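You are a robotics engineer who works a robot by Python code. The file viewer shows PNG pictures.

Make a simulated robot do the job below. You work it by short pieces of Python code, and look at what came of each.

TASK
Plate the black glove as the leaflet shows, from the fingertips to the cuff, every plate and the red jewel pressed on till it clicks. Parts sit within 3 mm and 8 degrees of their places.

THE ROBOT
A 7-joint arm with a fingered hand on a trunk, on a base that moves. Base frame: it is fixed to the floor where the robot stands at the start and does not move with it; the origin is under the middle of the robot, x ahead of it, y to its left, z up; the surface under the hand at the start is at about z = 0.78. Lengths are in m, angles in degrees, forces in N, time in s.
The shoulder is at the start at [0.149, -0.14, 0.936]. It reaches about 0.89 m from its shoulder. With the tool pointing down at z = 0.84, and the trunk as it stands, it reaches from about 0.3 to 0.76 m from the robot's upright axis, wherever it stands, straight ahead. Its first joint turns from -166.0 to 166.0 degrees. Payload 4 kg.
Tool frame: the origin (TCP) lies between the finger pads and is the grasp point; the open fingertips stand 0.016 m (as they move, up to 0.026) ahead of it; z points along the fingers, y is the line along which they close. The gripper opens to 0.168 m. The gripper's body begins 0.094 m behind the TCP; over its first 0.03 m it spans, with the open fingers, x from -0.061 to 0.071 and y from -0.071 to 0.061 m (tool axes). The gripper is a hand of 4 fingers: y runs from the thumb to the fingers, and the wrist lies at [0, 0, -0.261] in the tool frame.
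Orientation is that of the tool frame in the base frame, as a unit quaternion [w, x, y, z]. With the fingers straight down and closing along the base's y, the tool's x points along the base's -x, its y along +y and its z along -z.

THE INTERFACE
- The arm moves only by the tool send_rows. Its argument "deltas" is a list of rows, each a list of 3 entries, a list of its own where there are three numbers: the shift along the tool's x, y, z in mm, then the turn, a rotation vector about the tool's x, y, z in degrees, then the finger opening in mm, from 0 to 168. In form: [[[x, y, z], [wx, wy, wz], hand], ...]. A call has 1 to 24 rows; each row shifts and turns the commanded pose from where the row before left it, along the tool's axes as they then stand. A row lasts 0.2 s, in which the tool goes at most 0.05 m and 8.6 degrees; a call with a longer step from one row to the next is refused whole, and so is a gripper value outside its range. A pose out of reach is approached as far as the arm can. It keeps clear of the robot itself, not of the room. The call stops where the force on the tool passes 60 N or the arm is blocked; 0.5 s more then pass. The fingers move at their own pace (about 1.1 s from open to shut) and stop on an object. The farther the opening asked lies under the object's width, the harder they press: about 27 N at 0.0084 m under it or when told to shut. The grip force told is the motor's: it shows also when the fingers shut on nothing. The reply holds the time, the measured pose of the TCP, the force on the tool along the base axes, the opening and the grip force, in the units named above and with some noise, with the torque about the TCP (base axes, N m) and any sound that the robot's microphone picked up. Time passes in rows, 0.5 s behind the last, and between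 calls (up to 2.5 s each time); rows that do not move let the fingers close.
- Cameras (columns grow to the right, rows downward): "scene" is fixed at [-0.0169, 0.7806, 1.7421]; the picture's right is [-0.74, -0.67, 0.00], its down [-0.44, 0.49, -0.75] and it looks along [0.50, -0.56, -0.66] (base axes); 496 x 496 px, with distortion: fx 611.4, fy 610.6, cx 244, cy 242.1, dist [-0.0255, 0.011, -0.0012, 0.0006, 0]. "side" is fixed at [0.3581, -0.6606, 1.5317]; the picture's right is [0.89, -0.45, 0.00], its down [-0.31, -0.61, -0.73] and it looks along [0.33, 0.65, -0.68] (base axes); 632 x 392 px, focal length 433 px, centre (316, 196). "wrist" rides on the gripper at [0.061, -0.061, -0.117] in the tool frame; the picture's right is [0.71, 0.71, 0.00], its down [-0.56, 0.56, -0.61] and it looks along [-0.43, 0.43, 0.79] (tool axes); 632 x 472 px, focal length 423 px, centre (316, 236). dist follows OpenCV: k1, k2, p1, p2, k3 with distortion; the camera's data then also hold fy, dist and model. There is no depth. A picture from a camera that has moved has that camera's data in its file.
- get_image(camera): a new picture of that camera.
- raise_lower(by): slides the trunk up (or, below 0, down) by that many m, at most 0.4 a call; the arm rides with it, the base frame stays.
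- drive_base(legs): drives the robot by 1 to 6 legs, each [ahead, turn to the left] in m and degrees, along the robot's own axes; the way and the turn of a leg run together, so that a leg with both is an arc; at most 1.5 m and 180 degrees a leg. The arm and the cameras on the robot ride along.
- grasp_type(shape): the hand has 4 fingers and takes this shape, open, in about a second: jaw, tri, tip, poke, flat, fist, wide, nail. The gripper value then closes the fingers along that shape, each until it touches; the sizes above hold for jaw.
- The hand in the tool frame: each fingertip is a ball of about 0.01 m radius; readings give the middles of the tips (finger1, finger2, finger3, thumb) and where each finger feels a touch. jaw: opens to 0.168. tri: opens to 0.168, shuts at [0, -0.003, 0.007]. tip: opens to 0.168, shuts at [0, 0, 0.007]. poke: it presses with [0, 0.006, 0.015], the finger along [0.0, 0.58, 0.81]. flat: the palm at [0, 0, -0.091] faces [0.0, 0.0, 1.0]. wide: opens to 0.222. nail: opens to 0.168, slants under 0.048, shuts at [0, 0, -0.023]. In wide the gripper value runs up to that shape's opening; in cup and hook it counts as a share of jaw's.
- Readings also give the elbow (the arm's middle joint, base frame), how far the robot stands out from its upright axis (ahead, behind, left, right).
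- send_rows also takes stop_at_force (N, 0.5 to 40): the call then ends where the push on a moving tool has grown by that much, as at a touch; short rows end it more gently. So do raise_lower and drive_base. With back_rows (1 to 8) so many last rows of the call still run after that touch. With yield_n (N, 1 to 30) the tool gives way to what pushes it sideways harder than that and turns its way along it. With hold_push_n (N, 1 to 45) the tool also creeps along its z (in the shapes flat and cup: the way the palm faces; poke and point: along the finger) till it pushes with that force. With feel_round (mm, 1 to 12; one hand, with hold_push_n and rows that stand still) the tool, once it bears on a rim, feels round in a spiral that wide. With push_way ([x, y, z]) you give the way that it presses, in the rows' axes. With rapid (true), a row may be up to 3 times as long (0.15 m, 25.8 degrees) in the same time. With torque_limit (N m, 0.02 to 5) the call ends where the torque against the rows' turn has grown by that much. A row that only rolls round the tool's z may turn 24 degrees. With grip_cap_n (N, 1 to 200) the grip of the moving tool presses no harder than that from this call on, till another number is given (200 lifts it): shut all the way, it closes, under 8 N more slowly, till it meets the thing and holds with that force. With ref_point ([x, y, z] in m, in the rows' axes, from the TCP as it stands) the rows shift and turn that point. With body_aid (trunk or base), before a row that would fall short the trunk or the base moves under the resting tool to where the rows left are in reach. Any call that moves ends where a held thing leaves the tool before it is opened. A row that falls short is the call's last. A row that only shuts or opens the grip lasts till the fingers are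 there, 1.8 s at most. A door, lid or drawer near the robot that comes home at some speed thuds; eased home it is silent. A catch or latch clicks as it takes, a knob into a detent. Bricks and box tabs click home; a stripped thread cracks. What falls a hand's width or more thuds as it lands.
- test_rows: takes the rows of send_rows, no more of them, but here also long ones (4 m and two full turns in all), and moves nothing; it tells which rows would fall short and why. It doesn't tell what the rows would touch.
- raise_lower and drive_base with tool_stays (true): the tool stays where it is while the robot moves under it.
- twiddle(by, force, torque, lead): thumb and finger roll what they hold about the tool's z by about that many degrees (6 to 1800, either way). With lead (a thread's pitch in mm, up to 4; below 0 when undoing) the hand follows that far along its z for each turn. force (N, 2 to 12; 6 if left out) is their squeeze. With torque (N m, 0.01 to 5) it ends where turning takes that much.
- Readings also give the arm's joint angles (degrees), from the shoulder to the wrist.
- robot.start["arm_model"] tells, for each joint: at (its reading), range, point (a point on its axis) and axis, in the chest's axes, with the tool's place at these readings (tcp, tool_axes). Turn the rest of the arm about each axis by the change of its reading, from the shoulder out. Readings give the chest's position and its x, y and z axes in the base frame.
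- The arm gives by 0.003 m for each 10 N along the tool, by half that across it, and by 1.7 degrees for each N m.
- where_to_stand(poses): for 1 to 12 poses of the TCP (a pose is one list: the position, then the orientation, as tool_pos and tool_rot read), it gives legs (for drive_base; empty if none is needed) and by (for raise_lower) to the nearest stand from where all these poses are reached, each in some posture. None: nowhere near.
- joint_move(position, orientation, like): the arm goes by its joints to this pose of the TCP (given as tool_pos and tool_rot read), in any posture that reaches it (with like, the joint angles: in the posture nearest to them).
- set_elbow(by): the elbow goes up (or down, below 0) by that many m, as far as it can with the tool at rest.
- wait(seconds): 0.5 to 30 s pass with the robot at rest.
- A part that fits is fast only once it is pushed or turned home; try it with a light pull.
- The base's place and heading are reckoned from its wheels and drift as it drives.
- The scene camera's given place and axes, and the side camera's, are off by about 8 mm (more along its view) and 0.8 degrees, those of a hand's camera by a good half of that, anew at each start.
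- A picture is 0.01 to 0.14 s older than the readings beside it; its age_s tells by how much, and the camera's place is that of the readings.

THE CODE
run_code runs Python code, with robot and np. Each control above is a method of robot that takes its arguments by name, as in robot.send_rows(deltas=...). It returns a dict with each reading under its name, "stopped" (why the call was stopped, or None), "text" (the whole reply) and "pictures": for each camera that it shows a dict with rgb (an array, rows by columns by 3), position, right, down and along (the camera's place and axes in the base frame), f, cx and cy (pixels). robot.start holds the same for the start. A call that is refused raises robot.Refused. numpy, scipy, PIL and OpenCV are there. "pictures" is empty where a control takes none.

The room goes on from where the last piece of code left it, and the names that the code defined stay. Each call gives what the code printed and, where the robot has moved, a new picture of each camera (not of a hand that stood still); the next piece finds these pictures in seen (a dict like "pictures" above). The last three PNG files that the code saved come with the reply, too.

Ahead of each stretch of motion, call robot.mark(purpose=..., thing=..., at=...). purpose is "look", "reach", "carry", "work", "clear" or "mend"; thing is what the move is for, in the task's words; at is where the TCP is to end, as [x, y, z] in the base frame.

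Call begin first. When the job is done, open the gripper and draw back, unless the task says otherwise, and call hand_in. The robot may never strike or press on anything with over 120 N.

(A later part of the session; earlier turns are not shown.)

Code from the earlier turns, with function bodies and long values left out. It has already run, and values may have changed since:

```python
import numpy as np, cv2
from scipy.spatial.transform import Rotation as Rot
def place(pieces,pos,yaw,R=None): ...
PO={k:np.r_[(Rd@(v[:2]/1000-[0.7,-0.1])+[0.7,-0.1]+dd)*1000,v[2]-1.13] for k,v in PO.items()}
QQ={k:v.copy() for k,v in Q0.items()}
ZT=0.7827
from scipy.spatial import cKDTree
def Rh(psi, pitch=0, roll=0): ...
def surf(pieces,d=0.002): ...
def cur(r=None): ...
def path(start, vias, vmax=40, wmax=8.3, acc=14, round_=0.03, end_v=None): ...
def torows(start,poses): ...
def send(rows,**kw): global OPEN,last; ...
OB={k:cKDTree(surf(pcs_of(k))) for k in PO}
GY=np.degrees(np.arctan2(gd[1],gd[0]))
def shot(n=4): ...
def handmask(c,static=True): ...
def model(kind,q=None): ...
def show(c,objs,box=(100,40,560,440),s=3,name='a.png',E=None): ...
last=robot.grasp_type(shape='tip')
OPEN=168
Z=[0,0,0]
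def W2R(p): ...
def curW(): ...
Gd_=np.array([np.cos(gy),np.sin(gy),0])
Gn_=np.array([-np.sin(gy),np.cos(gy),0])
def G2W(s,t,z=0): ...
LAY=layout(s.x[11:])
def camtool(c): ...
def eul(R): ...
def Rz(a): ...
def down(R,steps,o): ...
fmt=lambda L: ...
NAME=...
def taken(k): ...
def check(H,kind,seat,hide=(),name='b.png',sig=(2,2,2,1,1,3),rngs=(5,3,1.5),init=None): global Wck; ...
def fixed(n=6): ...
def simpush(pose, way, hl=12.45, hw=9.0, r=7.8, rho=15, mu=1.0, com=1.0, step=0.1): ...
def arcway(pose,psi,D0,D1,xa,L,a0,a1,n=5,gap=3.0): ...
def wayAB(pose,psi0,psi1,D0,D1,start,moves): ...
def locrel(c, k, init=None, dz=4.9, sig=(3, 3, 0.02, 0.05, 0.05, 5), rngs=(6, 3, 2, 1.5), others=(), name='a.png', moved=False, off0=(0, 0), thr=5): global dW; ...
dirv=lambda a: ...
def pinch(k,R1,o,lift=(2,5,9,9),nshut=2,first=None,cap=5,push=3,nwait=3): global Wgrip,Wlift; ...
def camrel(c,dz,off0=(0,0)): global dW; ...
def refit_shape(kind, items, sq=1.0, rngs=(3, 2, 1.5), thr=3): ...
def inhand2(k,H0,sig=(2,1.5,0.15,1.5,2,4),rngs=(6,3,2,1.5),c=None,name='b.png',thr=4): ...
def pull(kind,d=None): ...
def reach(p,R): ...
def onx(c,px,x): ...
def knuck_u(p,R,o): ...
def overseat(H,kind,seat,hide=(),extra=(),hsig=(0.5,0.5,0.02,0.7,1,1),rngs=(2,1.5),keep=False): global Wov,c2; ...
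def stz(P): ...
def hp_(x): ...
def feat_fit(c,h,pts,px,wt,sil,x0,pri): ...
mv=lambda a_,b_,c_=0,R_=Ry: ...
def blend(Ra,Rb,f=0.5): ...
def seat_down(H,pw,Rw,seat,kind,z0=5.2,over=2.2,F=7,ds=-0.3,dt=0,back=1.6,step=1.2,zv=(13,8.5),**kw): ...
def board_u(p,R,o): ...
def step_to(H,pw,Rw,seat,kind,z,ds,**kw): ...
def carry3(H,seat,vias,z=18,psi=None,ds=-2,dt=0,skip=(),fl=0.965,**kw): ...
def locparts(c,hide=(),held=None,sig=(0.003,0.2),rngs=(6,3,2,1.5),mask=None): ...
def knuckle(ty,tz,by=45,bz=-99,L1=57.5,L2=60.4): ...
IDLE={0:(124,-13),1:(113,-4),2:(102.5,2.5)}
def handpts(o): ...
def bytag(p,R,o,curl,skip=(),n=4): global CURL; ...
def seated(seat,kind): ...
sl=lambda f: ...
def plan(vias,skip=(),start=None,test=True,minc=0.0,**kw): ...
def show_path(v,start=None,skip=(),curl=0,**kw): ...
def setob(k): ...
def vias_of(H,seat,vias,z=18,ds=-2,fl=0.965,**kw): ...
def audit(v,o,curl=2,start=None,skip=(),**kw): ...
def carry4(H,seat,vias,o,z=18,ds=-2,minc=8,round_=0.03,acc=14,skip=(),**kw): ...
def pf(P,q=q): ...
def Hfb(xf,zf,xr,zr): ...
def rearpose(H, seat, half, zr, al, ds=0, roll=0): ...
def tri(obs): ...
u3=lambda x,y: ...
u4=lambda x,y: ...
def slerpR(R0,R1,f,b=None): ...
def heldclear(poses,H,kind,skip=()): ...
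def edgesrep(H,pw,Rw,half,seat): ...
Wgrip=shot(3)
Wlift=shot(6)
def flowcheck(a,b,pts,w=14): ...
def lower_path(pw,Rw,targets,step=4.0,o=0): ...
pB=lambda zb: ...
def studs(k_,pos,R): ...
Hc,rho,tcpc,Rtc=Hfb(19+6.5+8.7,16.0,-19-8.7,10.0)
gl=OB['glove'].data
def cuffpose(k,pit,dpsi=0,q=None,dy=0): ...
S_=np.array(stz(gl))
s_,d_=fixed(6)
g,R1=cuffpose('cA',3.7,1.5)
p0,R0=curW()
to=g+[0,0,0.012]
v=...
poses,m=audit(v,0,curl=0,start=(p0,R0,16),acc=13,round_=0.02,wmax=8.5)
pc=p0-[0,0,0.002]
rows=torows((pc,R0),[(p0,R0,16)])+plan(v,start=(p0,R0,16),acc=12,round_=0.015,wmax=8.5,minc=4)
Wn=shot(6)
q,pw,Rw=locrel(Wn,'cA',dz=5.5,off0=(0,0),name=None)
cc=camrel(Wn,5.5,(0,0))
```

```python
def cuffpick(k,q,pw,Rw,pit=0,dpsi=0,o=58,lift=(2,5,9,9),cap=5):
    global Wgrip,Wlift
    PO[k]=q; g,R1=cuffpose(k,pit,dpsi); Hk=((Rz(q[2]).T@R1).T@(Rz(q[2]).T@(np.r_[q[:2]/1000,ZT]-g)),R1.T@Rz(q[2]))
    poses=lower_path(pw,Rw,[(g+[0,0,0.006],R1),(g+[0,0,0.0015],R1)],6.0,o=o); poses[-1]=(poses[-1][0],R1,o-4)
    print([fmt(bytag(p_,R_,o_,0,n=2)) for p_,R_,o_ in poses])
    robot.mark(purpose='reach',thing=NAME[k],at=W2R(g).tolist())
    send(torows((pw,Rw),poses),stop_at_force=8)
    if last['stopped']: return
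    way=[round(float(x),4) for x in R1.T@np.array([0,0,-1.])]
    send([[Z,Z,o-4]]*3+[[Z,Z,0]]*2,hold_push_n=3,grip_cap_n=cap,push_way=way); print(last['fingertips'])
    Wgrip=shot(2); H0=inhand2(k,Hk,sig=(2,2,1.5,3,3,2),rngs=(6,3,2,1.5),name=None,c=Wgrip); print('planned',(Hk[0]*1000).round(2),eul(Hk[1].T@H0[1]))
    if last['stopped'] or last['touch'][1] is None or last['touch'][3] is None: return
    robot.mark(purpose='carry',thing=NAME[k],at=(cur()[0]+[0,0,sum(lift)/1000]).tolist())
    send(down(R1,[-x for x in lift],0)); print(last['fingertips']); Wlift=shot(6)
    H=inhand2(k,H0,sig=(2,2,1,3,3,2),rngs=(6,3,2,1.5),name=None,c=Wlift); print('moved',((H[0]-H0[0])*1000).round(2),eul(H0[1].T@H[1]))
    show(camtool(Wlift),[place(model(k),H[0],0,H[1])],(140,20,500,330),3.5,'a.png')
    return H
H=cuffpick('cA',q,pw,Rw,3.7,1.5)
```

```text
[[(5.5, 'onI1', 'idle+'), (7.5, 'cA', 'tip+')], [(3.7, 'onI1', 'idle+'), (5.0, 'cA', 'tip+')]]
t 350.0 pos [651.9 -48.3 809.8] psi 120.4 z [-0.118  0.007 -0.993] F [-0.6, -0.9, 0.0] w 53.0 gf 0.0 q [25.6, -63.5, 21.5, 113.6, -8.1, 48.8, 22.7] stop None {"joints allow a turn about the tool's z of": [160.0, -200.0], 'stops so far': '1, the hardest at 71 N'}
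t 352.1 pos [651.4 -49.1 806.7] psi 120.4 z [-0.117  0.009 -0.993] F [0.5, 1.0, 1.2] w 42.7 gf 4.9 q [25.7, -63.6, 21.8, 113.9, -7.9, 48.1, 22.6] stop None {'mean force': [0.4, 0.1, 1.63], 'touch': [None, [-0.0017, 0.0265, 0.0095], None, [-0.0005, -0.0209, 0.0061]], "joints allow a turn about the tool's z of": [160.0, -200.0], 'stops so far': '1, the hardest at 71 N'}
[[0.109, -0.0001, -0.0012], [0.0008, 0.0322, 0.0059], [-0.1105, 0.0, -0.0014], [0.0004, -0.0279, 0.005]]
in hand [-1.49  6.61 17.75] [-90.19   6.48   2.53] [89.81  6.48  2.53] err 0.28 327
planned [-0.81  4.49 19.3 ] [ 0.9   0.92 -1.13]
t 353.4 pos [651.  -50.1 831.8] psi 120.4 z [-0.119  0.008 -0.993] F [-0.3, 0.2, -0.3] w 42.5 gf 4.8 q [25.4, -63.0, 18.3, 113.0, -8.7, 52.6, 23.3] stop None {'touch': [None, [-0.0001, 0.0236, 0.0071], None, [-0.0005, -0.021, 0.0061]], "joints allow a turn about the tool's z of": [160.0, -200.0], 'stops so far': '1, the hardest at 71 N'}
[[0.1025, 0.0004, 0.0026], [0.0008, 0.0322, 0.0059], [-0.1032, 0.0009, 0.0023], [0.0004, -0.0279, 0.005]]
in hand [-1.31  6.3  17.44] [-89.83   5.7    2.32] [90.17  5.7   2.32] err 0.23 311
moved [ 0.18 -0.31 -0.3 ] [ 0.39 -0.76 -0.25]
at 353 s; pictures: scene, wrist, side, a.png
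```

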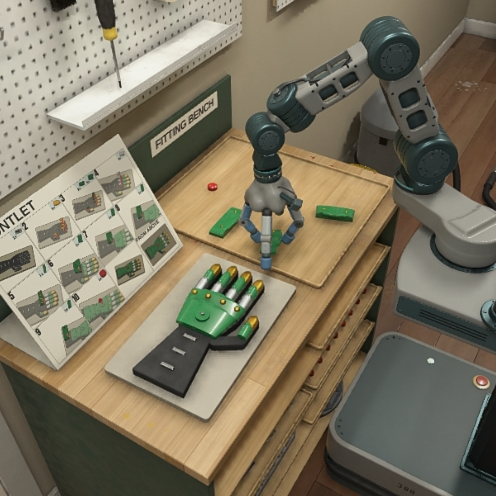

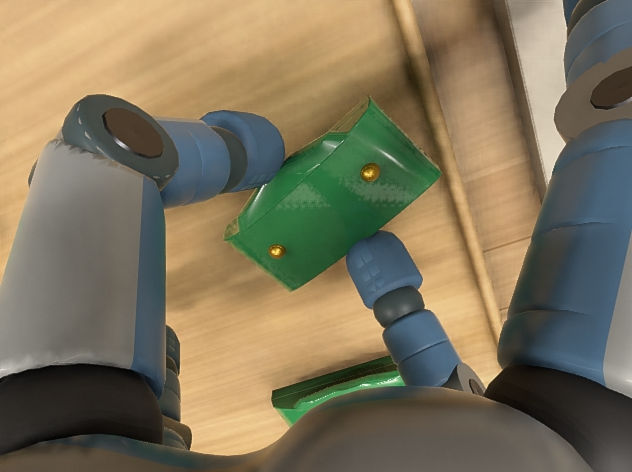

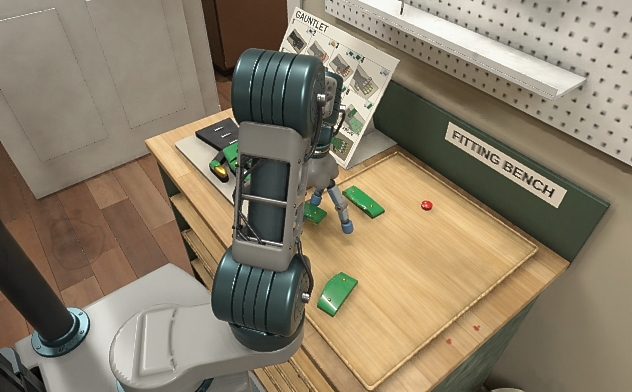

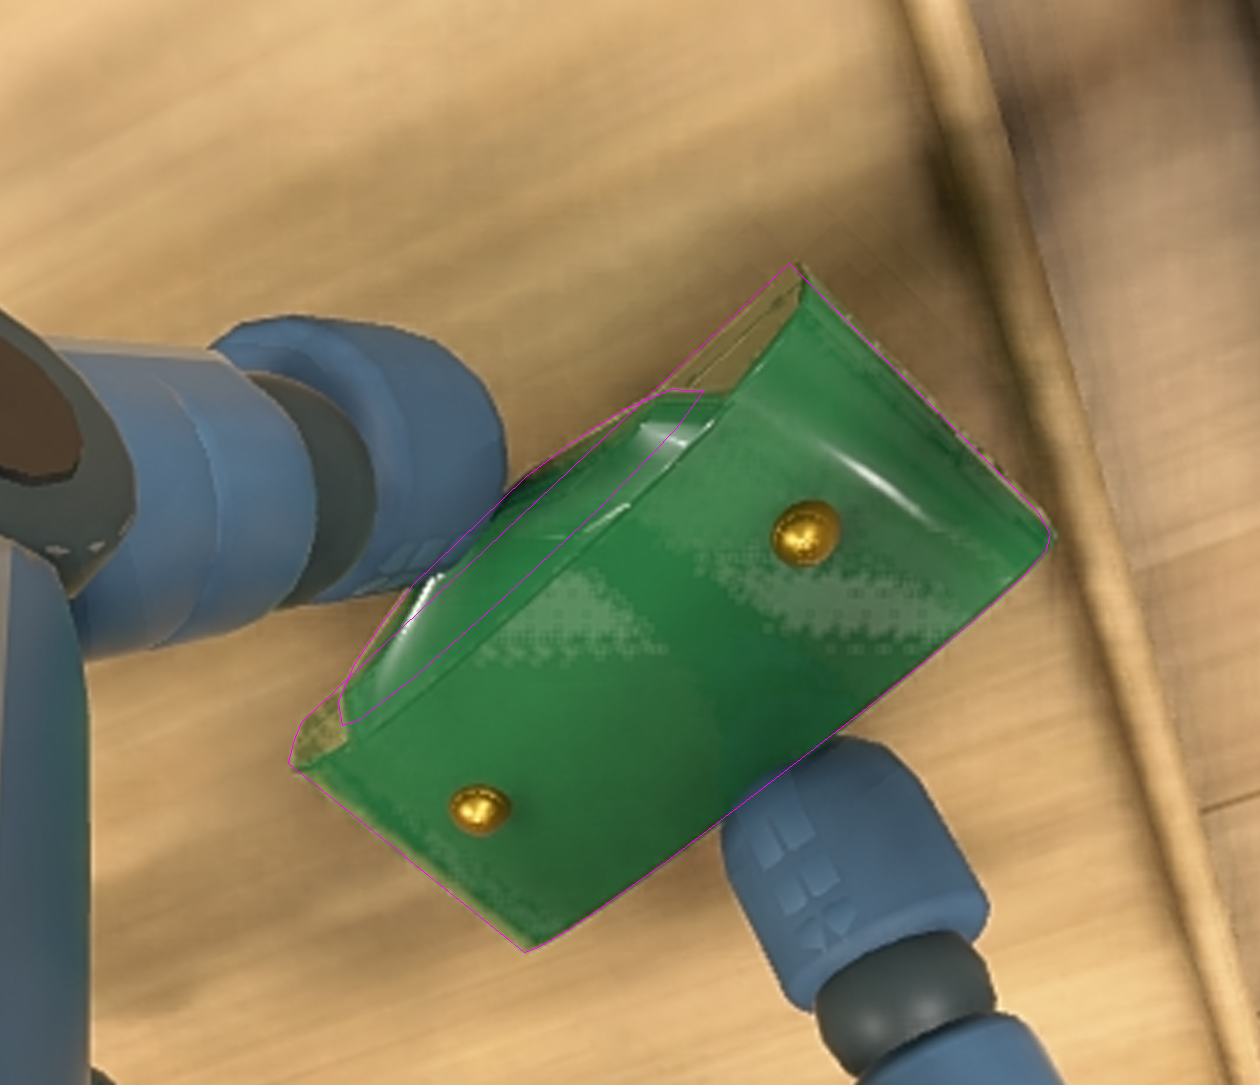

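```python
QQold=dict(QQ); QQ['cA']=np.array([38,79.9,76.1,6.8,6.8,12.4,22.5,6.5,53.5,15,2.3])
cG=camtool(Wgrip); cL=camtool(Wlift); cG['mask']=handmask(Wgrip); cL['mask']=handmask(Wlift)
cGw=camrel(Wgrip,5.5,(0,0)); qg,pwg,Rwg=locrel(Wgrip,'cA',dz=5.5,name=None); print('rear tip centre at touch',pf(pwg+Rwg@np.array(Wgrip['r']['fingertips'][1]),qg))
items=[(cc,np.r_[q[:2]/1000,ZT],Rz(q[2]),[2,2,0.7,0.2,0.2,1]),(cGw,np.r_[qg[:2]/1000,ZT],Rz(qg[2]),[2,2,0.7,0.3,0.3,1]),(cL,H[0]+[0,0,0.001],H[1],[2,2,1.5,1.5,1.5,1])]
qn=refit_shape('cA',items,sq=1.0,rngs=(4,3,2,1.5)); QQ['cA']=qn
Hk=(np.array([-0.0008,0.0066,0.0188]),(Rtc@Rot.from_euler('y',3.7,degrees=True).as_matrix()).T@Rz(-1.5))
for c in (Wgrip,Wlift): H=inhand2('cA',Hk,sig=(2,2,1,3,2,2),rngs=(4,3,2,1.5),name=None,c=c)
show(camtool(Wlift),[place(model('cA'),H[0],0,H[1])],(140,20,500,330),3.5,'a.png')
```

```text
cA [ 655.   -44.8 -149.9] diff [0.8 1.  0.7] err 0.22 316
tool [650.2 -47.1 801.5] 120.4 [-0.116  0.009 -0.993]
rear tip centre at touch [-26.23    -1.9528   9.9473]
shape [38.57 79.38 75.66  6.65  7.17 11.22 23.22  6.72 52.11 15.63  2.  ]
poses [[ 0.24  0.26 -0.66  0.06 -0.25 -0.  ]
 [-0.23  0.33  0.15 -0.16  0.27 -0.34]
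 [ 0.22  0.39 -0.69  1.3  -1.18  0.63]]
[0.12, 0.13, 0.19]
in hand [-1.39  7.03 18.13] [-90.55   5.25   3.47] [89.45  5.25  3.47] err 0.16 327
in hand [-1.15  6.73 17.83] [-90.35   4.52   3.51] [89.65  4.52  3.51] err 0.15 310
at 353 s; pictures: a.png
```

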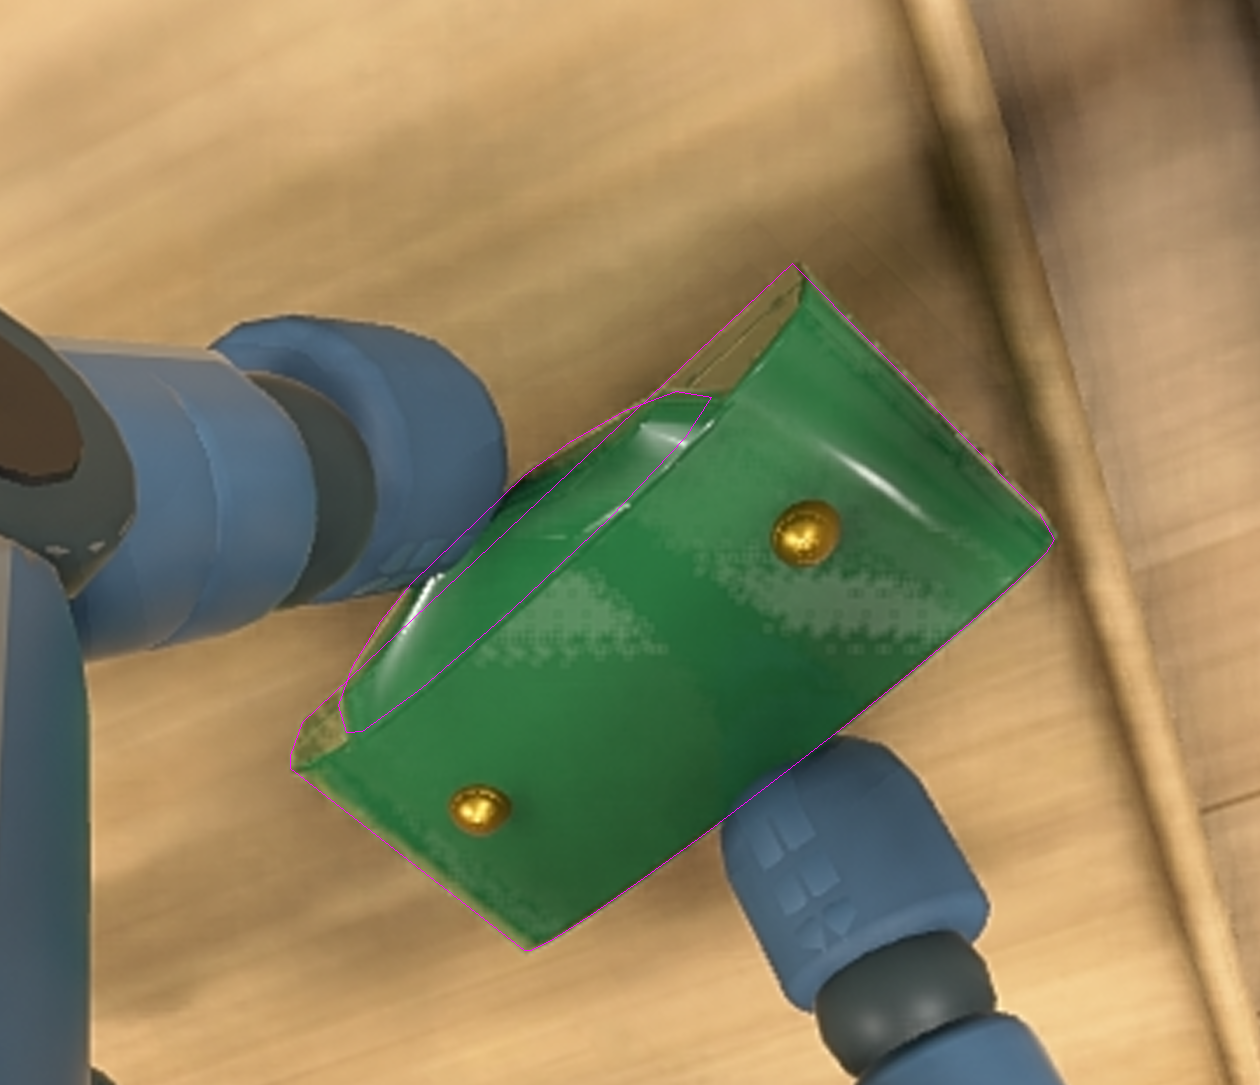

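```python
QQ['cA'][0]=38.1
H=inhand2('cA',H,sig=(2,2,0.7,3,2,2),rngs=(2,1.5),name=None,c=Wlift)
taken('cA'); IDLE[2]=(102.5,2.6); ONLYCURL=True
def tipsclear(p,R,extra=0,n=2):
    out=[]
    for i,sg in ((1,1),(3,-1)):
        c_=p+R@(np.array(last['fingertips'][i])+[0,sg*(extra+1.0)/1000,0]); d=sorted((round(float(T.query(c_)[0]*1000-9.7),1),nm) for nm,T in OB.items()); out.append(d[0])
    return out
for al in (10,12,14):
    for zr in (4,5,6):
        p1,R1=rearpose((H[0]+[0,0,0.0005],H[1]),'C1',19,zr,al); print(al,zr,tipsclear(p1,R1),tipsclear(p1,R1,3))
def cuffcarry(H,k,seat,vias,al,zr=15,zl=None,acc=12,go=True):
    p0,R0=curW(); p1,R1=rearpose(H,seat,19,zr,al,ds=-2)
    v=[(np.array(q[:3]),slerpR(R0,R1,q[3]),0) for q in vias]; u=(np.array(vias[-1][:2])-p1[:2]); u=u/np.linalg.norm(u)*0.012
    v+=[(np.r_[p1[:2]+u,zl or vias[-1][2]],slerpR(R0,R1,0.97),0),(p1,R1,0)]
    st=(*curW(),OPEN); poses=path(st,v,acc=acc,round_=0.02,wmax=8.5)
    ms=[bytag(p_,R_,43,2,n=1)[0] for p_,R_,_ in poses]; m=min(ms); hc=heldclear(poses,H,k); print(fmt(ms),hc)
    rows=torows(st,poses); t=robot.test_rows(deltas=rows[:24])['text'].split('\n')[0]; print(len(rows),t); assert 'every row' in t and m[0]>5 and min(hc)[0]>5 and len(rows)<=24
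    if not go: return
    robot.mark(purpose='carry',thing=NAME[k],at=W2R(p1).tolist())
    send(rows); print(last['fingertips'])
cuffcarry(H,'cA','C1',[(0.650,-0.03,0.852,0.05),(0.635,0.06,0.872,0.35),(0.615,0.17,0.878,0.7)],12,go=False)
```

```text
in hand [-0.78  6.36 17.  ] [-90.     4.91   2.79] [90.    4.91  2.79] err 0.24 302
10 4 [(1.3, 'ribs'), (-3.5, 'onB')] [(-1.1, 'ribs'), (-3.4, 'onB')]
10 5 [(2.1, 'ribs'), (-2.6, 'onB')] [(-0.2, 'ribs'), (-2.4, 'onB')]
10 6 [(2.9, 'ribs'), (-1.6, 'onB')] [(0.6, 'ribs'), (-1.4, 'onB')]
12 4 [(0.9, 'ribs'), (-1.6, 'onB')] [(-1.6, 'ribs'), (-1.5, 'onB')]
12 5 [(1.6, 'ribs'), (-0.7, 'onB')] [(-0.8, 'ribs'), (-0.5, 'onB')]
12 6 [(2.4, 'ribs'), (0.3, 'onB')] [(0.1, 'ribs'), (0.5, 'onB')]
14 4 [(0.4, 'ribs'), (0.4, 'onB')] [(-2.1, 'ribs'), (0.4, 'onB')]
14 5 [(1.2, 'ribs'), (1.3, 'onB')] [(-1.3, 'ribs'), (1.3, 'onB')]
14 6 [(2.0, 'ribs'), (2.2, 'onB')] [(-0.4, 'ribs'), (2.3, 'onB')]
[(25.1, 'onI1', 'idle+'), (26.6, 'onI1', 'idle+'), (27.3, 'onI1', 'idle+'), (31.2, 'onI2', 'idle+'), (24.9, 'onR2', 'tip+'), (25.5, 'onR2', 'tip+'), (22.0, 'onK', 'tip+'), (19.1, 'onB', 'tip+'), (14.8, 'onB', 'tip+'), (29.8, 'onB', 'tip+'), (24.8, 'onB', 'tip-'), (12.7, 'onB', 'tip-'), (8.1, 'onB', 'tip-')] [(28.1, 'rim'), (42.0, 'rim'), (37.7, 'onM1'), (23.0, 'onM1'), (22.4, 'onM2'), (23.9, 'onR2'), (22.9, 'onK'), (20.3, 'onK'), (17.0, 'onB'), (22.1, 'onB'), (22.5, 'onB'), (15.6, 'onB'), (11.0, 'onB')]
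13 every row is in reach
at 353 s; pictures: scene, wrist, side
```

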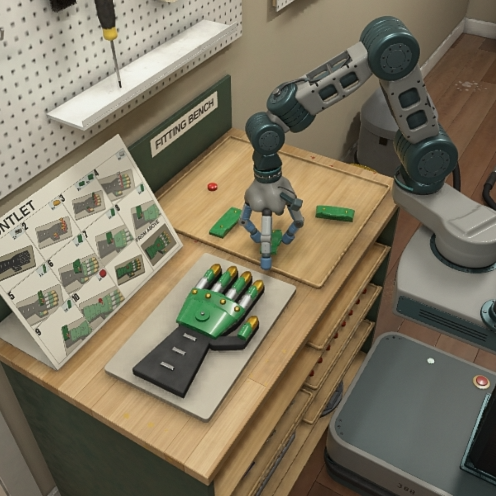

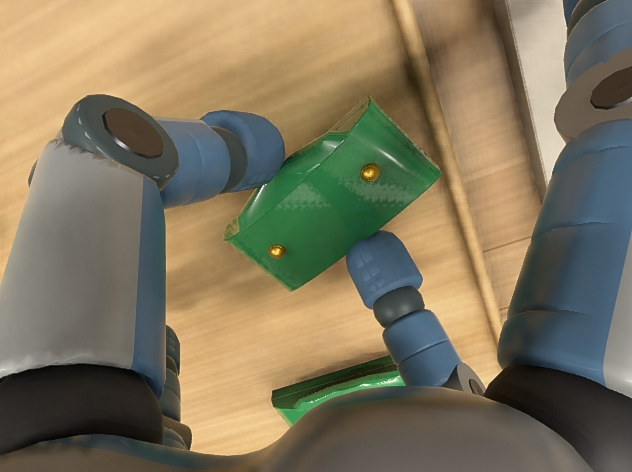

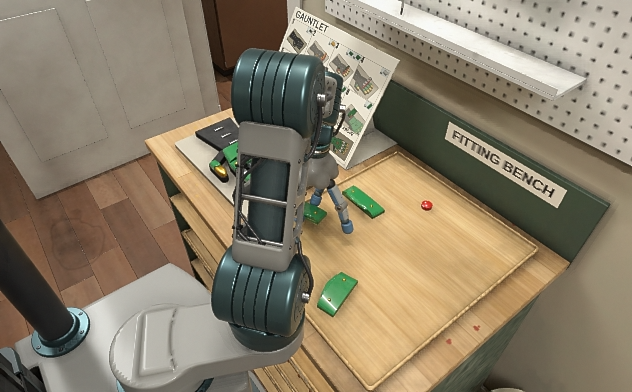

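```python
QQ['cA']=qn.copy(); QQ['cA'][0]=38.2; LAY['C1']=(-93.9,0)
H=inhand2('cA',(np.array([-0.0012,0.0068,0.018]),H[1]),sig=(2,2,0.05,3,1,1),rngs=(2,1.5),name=None,c=Wlift)
cuffcarry(H,'cA','C1',[(0.650,-0.03,0.852,0.05),(0.635,0.06,0.872,0.35),(0.615,0.17,0.878,0.7)],13)
if not last['stopped']:
    H,pw,Rw=overseat(H,'cA','C1',hsig=(0.7,0.7,0.05,0.7,1,1.5)); edgesrep(H,pw,Rw,19,'C1')
```

```text
in hand [-0.86  6.45 17.19] [-90.07   4.84   2.97] [89.93  4.84  2.97] err 0.16 303
[(25.1, 'onI1', 'idle+'), (26.6, 'onI1', 'idle+'), (27.3, 'onI1', 'idle+'), (31.3, 'onI2', 'idle+'), (24.8, 'onR2', 'tip+'), (25.2, 'onR2', 'tip+'), (21.8, 'onK', 'tip+'), (18.8, 'onB', 'tip+'), (14.4, 'onB', 'tip+'), (29.3, 'onB', 'tip+'), (25.8, 'onB', 'tip-'), (13.8, 'onB', 'tip-'), (9.2, 'onB', 'tip-')] [(27.5, 'rim'), (41.8, 'rim'), (36.1, 'onM1'), (21.8, 'onM1'), (21.9, 'onM2'), (23.8, 'onR2'), (22.0, 'onK'), (20.9, 'onK'), (16.8, 'onB'), (21.9, 'onB'), (23.3, 'onB'), (16.3, 'onB'), (11.7, 'onB')]
13 every row is in reach
t 356.7 pos [596.6 281.9 853.2] psi 191.3 z [ 0.01  -0.311 -0.95 ] F [0.8, -0.4, -0.4] w 42.5 gf 4.6 q [-51.4, -1.1, 74.2, 12.4, -25.4, 111.0, -14.5] stop None {'touch': [None, [0.0002, 0.025, 0.0072], None, [0.0001, -0.0208, 0.0058]], "joints allow a turn about the tool's z of": [190.0, -150.0], 'stops so far': '1, the hardest at 71 N'}
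[[0.1025, 0.0004, 0.0026], [0.0008, 0.0322, 0.0059], [-0.1032, 0.0009, 0.0023], [0.0004, -0.0279, 0.005]]
in hand moved [-0.01 -0.28  0.7   0.32 -0.05 -0.12] 0.18 [-0.55  6.41 16.5 ]
located: shift [ 2.25 -1.14  0.91] [0.12 0.09 0.25] n 173 med 0.36
C1 s,t,z [-3.09 -0.37 19.23] yaw,pitch,roll [ -0.02 -12.78   0.18]
dW [0.1 0.8 4. ]
rear [[-2.6 -0.4 15. ]]  front [[-3.6 -0.4 23.4]]
at 357 s; pictures: scene, wrist, side, b.png
```

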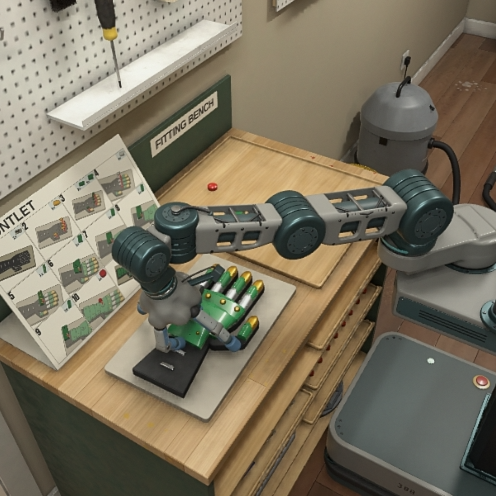

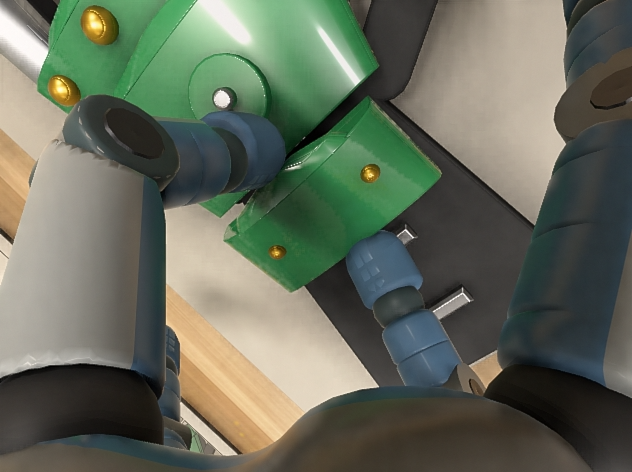

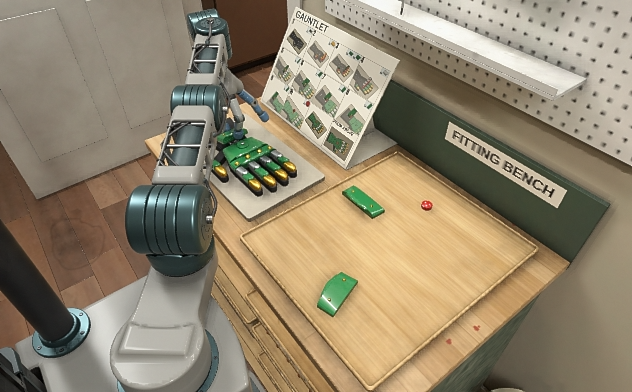

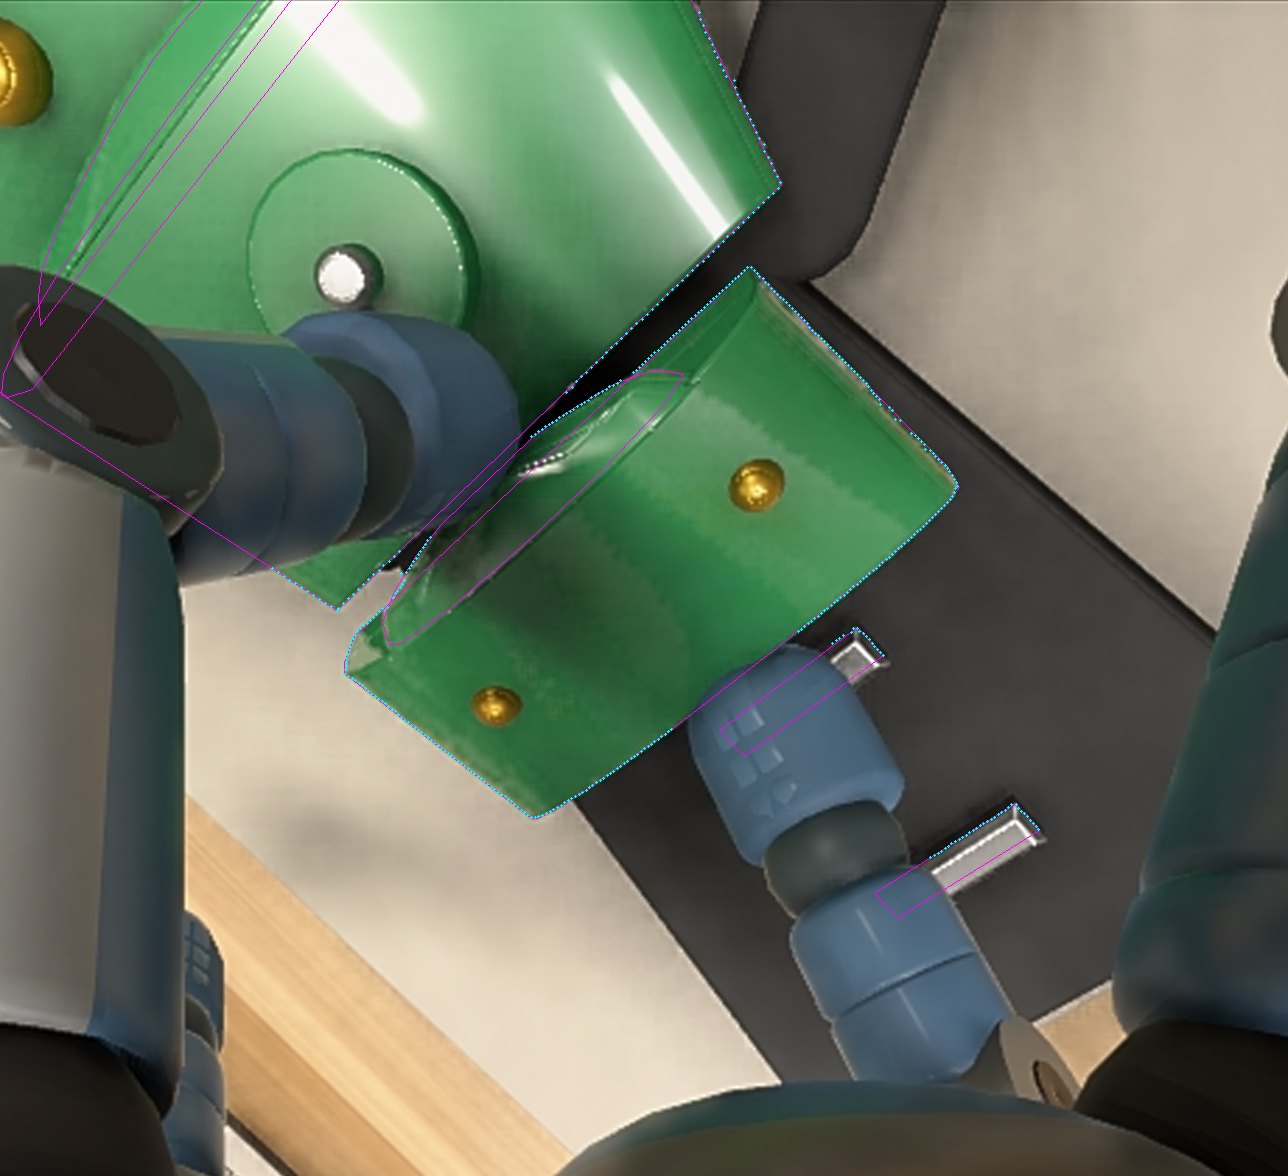

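```python
H=(np.array([-0.001,0.0068,0.0175]),H[1]); edgesrep(H,pw,Rw,19,'C1')
for al in (12,13,14):
    for zr in (4.5,5.3):
        p1,R1=rearpose(H,'C1',19,zr,al,ds=0.2); print(al,zr,tipsclear(p1,R1),tipsclear(p1,R1,3))
T_=[rearpose(H,'C1',19,8,13,ds=-0.3),rearpose(H,'C1',19,5.0,13,ds=0.2)]
poses=lower_path(pw,Rw,T_,3.0); rows=torows((pw,Rw),poses); print(robot.test_rows(deltas=rows)['text'].split('\n')[0])
robot.mark(purpose='carry',thing=NAME['cA'],at=W2R(T_[-1][0]).tolist())
send(rows,stop_at_force=3); print(last['fingertips'])
_,pw,Rw=overseat(H,'cA','C1',hsig=(0.7,0.7,0.05,0.7,1,1.5),keep=True); edgesrep(H,pw,Rw,19,'C1'); print(tipsclear(pw,Rw))
```

```text
rear [[-2.7  0.  13.9]]  front [[-3.6  0.  22.3]]  
12 4.5 [(1.8, 'ribs'), (-1.3, 'onB')] [(-0.7, 'ribs'), (-1.0, 'onB')]
12 5.3 [(2.4, 'ribs'), (-0.5, 'onB')] [(-0.0, 'ribs'), (-0.2, 'onB')]
13 4.5 [(1.5, 'ribs'), (-0.3, 'onB')] [(-1.0, 'ribs'), (-0.1, 'onB')]
13 5.3 [(2.2, 'ribs'), (0.4, 'onB')] [(-0.3, 'ribs'), (0.7, 'onB')]
14 4.5 [(1.3, 'ribs'), (0.7, 'onB')] [(-1.2, 'ribs'), (0.9, 'onB')]
14 5.3 [(1.9, 'ribs'), (1.4, 'onB')] [(-0.5, 'ribs'), (1.7, 'onB')]
every row is in reach
t 358.0 pos [596.7 280.1 845. ] psi 191.2 z [ 0.005 -0.315 -0.949] F [0.0, 0.9, 0.7] w 41.7 gf 4.7 q [-50.2, -2.1, 74.0, 14.6, -27.1, 109.5, -12.9] stop None {'touch': [None, [-0.0007, 0.0242, 0.0069], None, [0.0001, -0.0218, 0.0073]], "joints allow a turn about the tool's z of": [190.0, -160.0], 'stops so far': '1, the hardest at 71 N'}
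[[0.1025, 0.0004, 0.0026], [0.0003, 0.0309, 0.0066], [-0.1032, 0.0009, 0.0023], [-0.0002, -0.0273, 0.0066]]
in hand moved [ 0.46 -0.24  0.68  0.15  0.64 -0.15] 0.28 [-0.72  6.29 16.87]
located: shift [ 1.47 -1.58  1.28] [0.07 0.06 0.11] n 142 med 0.37
C1 s,t,z [-0.63  0.95  9.36] yaw,pitch,roll [  0.05 -13.07  -0.08]
dW [-1.3  1.1  4.6]
rear [[-0.1  0.9  5.1]]  front [[-1.1  1.  13.7]]  
[(2.5, 'ribs'), (-1.2, 'onB')]
at 358 s; pictures: scene, wrist, side, b.png
```

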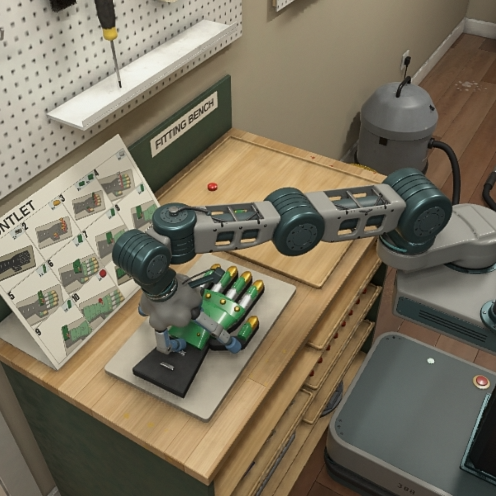

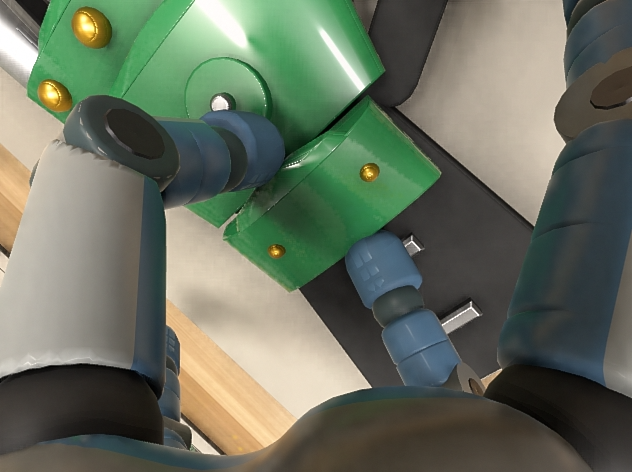

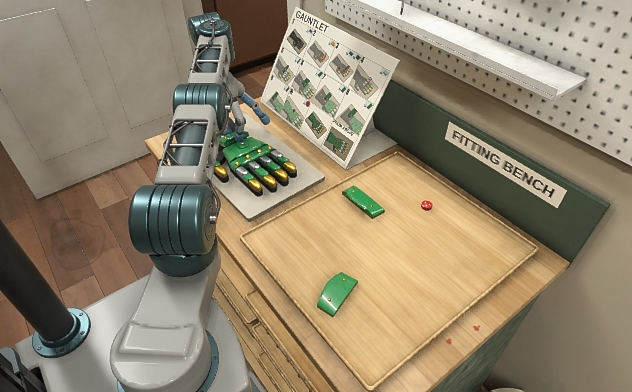

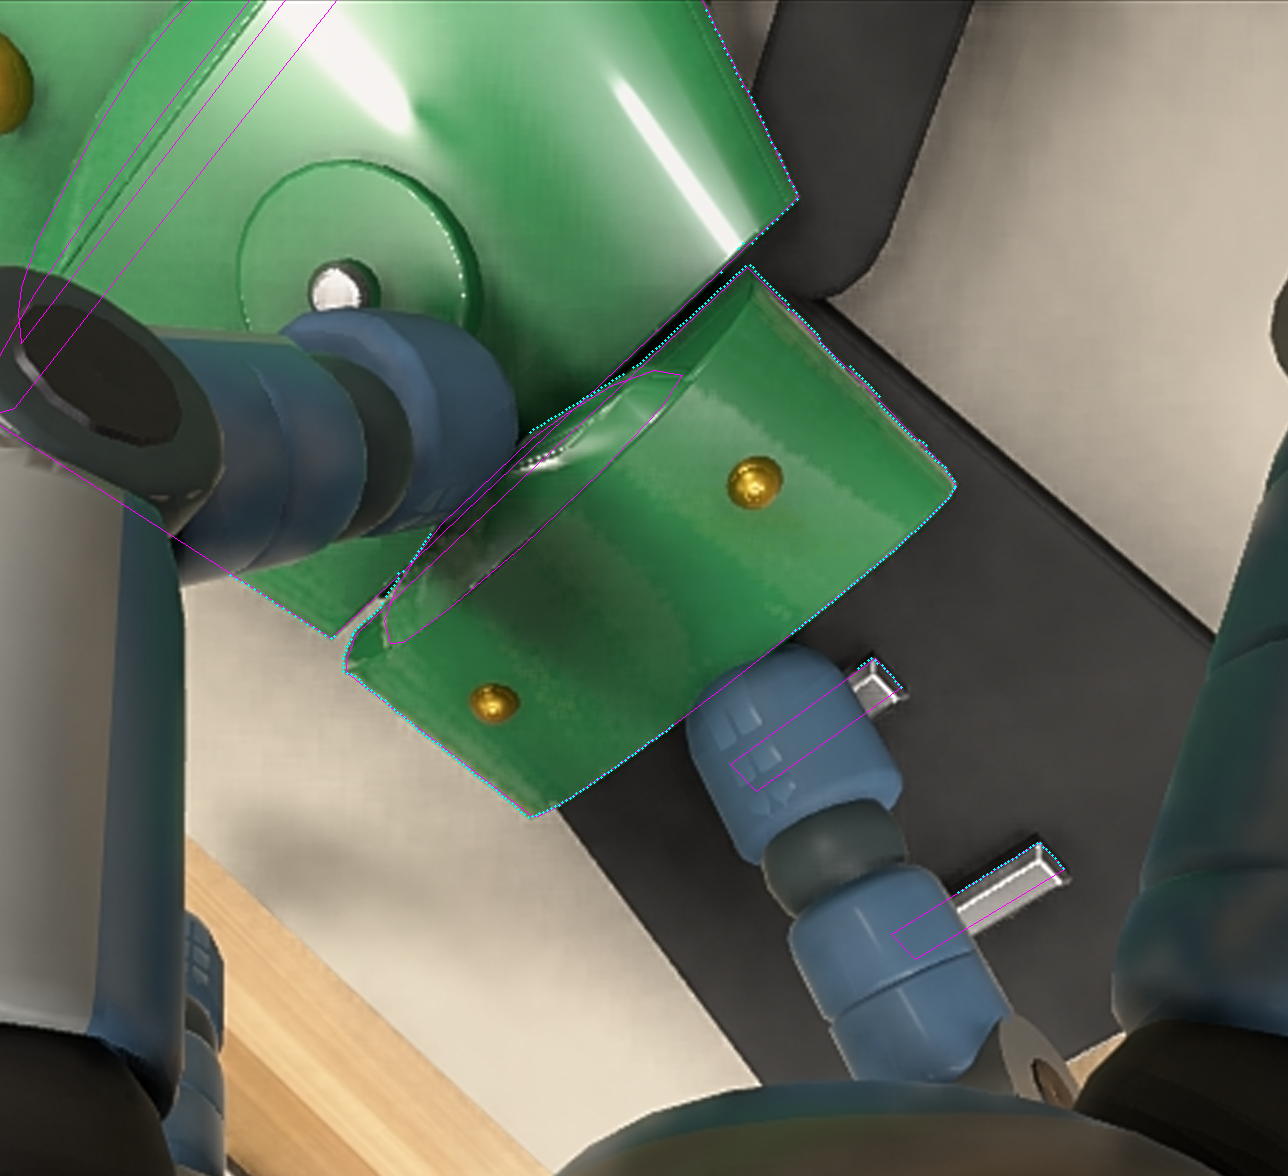

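```python
def presspose(seat,h,slope=12,ztop=17.3,ds=0):
    # both tips on the sloping top, h above it
    R_=Rh(191.9,0,-slope); a=np.radians(slope)
    mid=G2W(LAY[seat][0]+ds-9.7*np.sin(a),LAY[seat][1],ztop+9.7*np.cos(a)+h)
    return mid-R_@np.array([0,0,0.006]),R_
def release_hover(pw,Rw,seat,kind,corr=(0,0),orel=49,h=7,go=True):
    global ONLYCURL
    pc=pw+(corr[0]*Gd_+corr[1]*Gn_)/1000; ph,RP=presspose(seat,h)
    pre=[(pc,Rw,0),(pc,Rw,0)] if np.hypot(*corr)>0 else []
    top=np.r_[ph[:2],max(ph[2]+0.003,pw[2]+0.011)]
    poses=pre+[(pc,Rw,orel),(pc+[0,0,0.0005],Rw,orel),(pc+[0,0,0.004],Rw,orel),((pc+top)/2+[0,0,0.004],blend(Rw,RP,0.3),orel),(top,blend(Rw,RP,0.7),30),(top-[0,0,0.001],RP,9),(ph,RP,9)]
    ONLYCURL=False; OB['tmp']=cKDTree(surf(place(model(kind),G2W(*LAY[seat],2),0,Rz(GY))))
    for p_,R_,o_ in poses[len(pre):]: print(np.array(stz(p_)).round(1),fmt(bytag(p_,R_,o_,0,n=2)))
    del OB['tmp']; rows=torows((pw,Rw),poses); t=robot.test_rows(deltas=rows)['text'].split('\n')[0]; print(t); assert 'every row' in t
    if not go: return
    robot.mark(purpose='work',thing=NAME[kind],at=W2R(presspose(seat,0)[0]).tolist())
    send(rows); print(last['fingertips'])
print(presspose('C1',7)[1][:,2],Rw[:,2])
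release_hover(pw,Rw,'C1','cA',corr=(0,-0.7),go=False)
```

```text
[ 0.0429 -0.2034 -0.9781] [ 0.0062 -0.3119 -0.9501]
[[-93.4   0.3  28.1]] [(0.3, 'onB', 'tip-'), (0.6, 'ribs', 'tip+')]
[[-93.4   0.3  28.6]] [(0.8, 'onB', 'tip-'), (0.9, 'ribs', 'tip+')]
[[-93.4   0.3  32.1]] [(2.0, 'tmp', 'tip+'), (3.8, 'ribs', 'tip+')]
[[-95.3   0.2  39.4]] [(7.8, 'tmp', 'tip+'), (10.3, 'onB', 'tip-')]
[[-97.2  -0.   42.7]] [(8.1, 'tmp', 'tip-'), (13.0, 'onB', 'tip-')]
[[-97.2  -0.   41.7]] [(5.4, 'tmp', 'tip-'), (16.8, 'onB', 'tip-')]
[[-97.2  -0.   39.7]] [(3.4, 'tmp', 'tip-'), (15.7, 'onB', 'tip-')]
every row is in reach
at 358 s; pictures: scene, wrist, side
```

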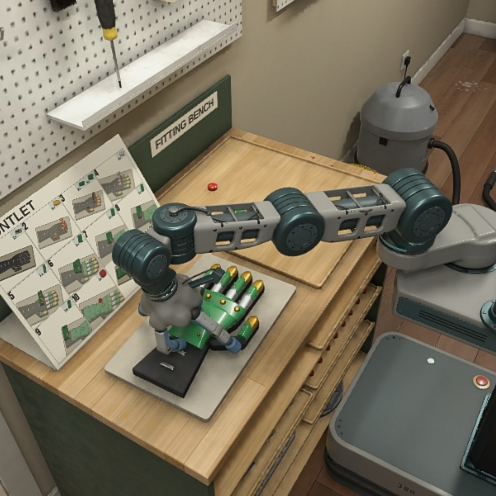

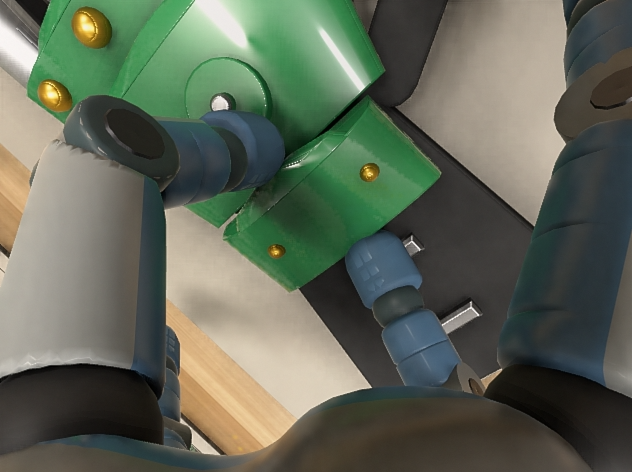

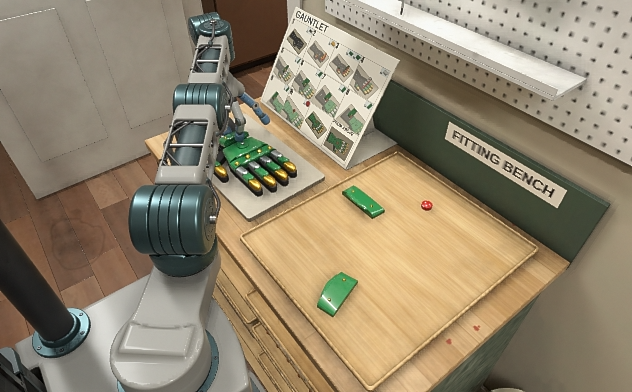

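```python
release_hover(pw,Rw,'C1','cA',corr=(0,-0.7),h=9)
pw,Rw,a,b=check(None,'cA','C1')
```

```text
[[-93.4   0.3  28.1]] [(0.3, 'onB', 'tip-'), (0.6, 'ribs', 'tip+')]
[[-93.4   0.3  28.6]] [(0.8, 'onB', 'tip-'), (0.9, 'ribs', 'tip+')]
[[-93.4   0.3  32.1]] [(2.0, 'tmp', 'tip+'), (3.8, 'ribs', 'tip+')]
[[-95.3   0.2  40.4]] [(8.5, 'tmp', 'tip+'), (11.1, 'onB', 'tip-')]
[[-97.2  -0.   44.7]] [(10.1, 'tmp', 'tip-'), (14.7, 'onB', 'tip-')]
[[-97.2  -0.   43.7]] [(7.3, 'tmp', 'tip-'), (18.1, 'onB', 'tip-')]
[[-97.2  -0.   41.7]] [(5.4, 'tmp', 'tip-'), (16.8, 'onB', 'tip-')]
every row is in reach
t 360.7 pos [596.4 283.3 856.1] psi 191.7 z [ 0.047 -0.205 -0.978] F [0.4, -0.7, 0.4] w 17.3 gf 2.5 q [-47.3, -3.0, 65.4, 27.5, -54.3, 100.4, 12.6] stop None {"joints allow a turn about the tool's z of": [180.0, -180.0], 'stops so far': '1, the hardest at 71 N'}
[[0.1217, -0.0001, -0.0113], [-0.0003, 0.0126, 0.0036], [-0.1217, -0.0002, -0.0095], [0.0, -0.0154, 0.0053]]
located: shift [ 0.58 -0.51  0.72] [0.02 0.02 0.01] n 133 med 0.39
seen C1 s,t,z [ 0.08 -1.18  3.97] yaw,pitch,roll [ 0.21  0.15 -0.51]
at 361 s; pictures: scene, wrist, side, b.png
```

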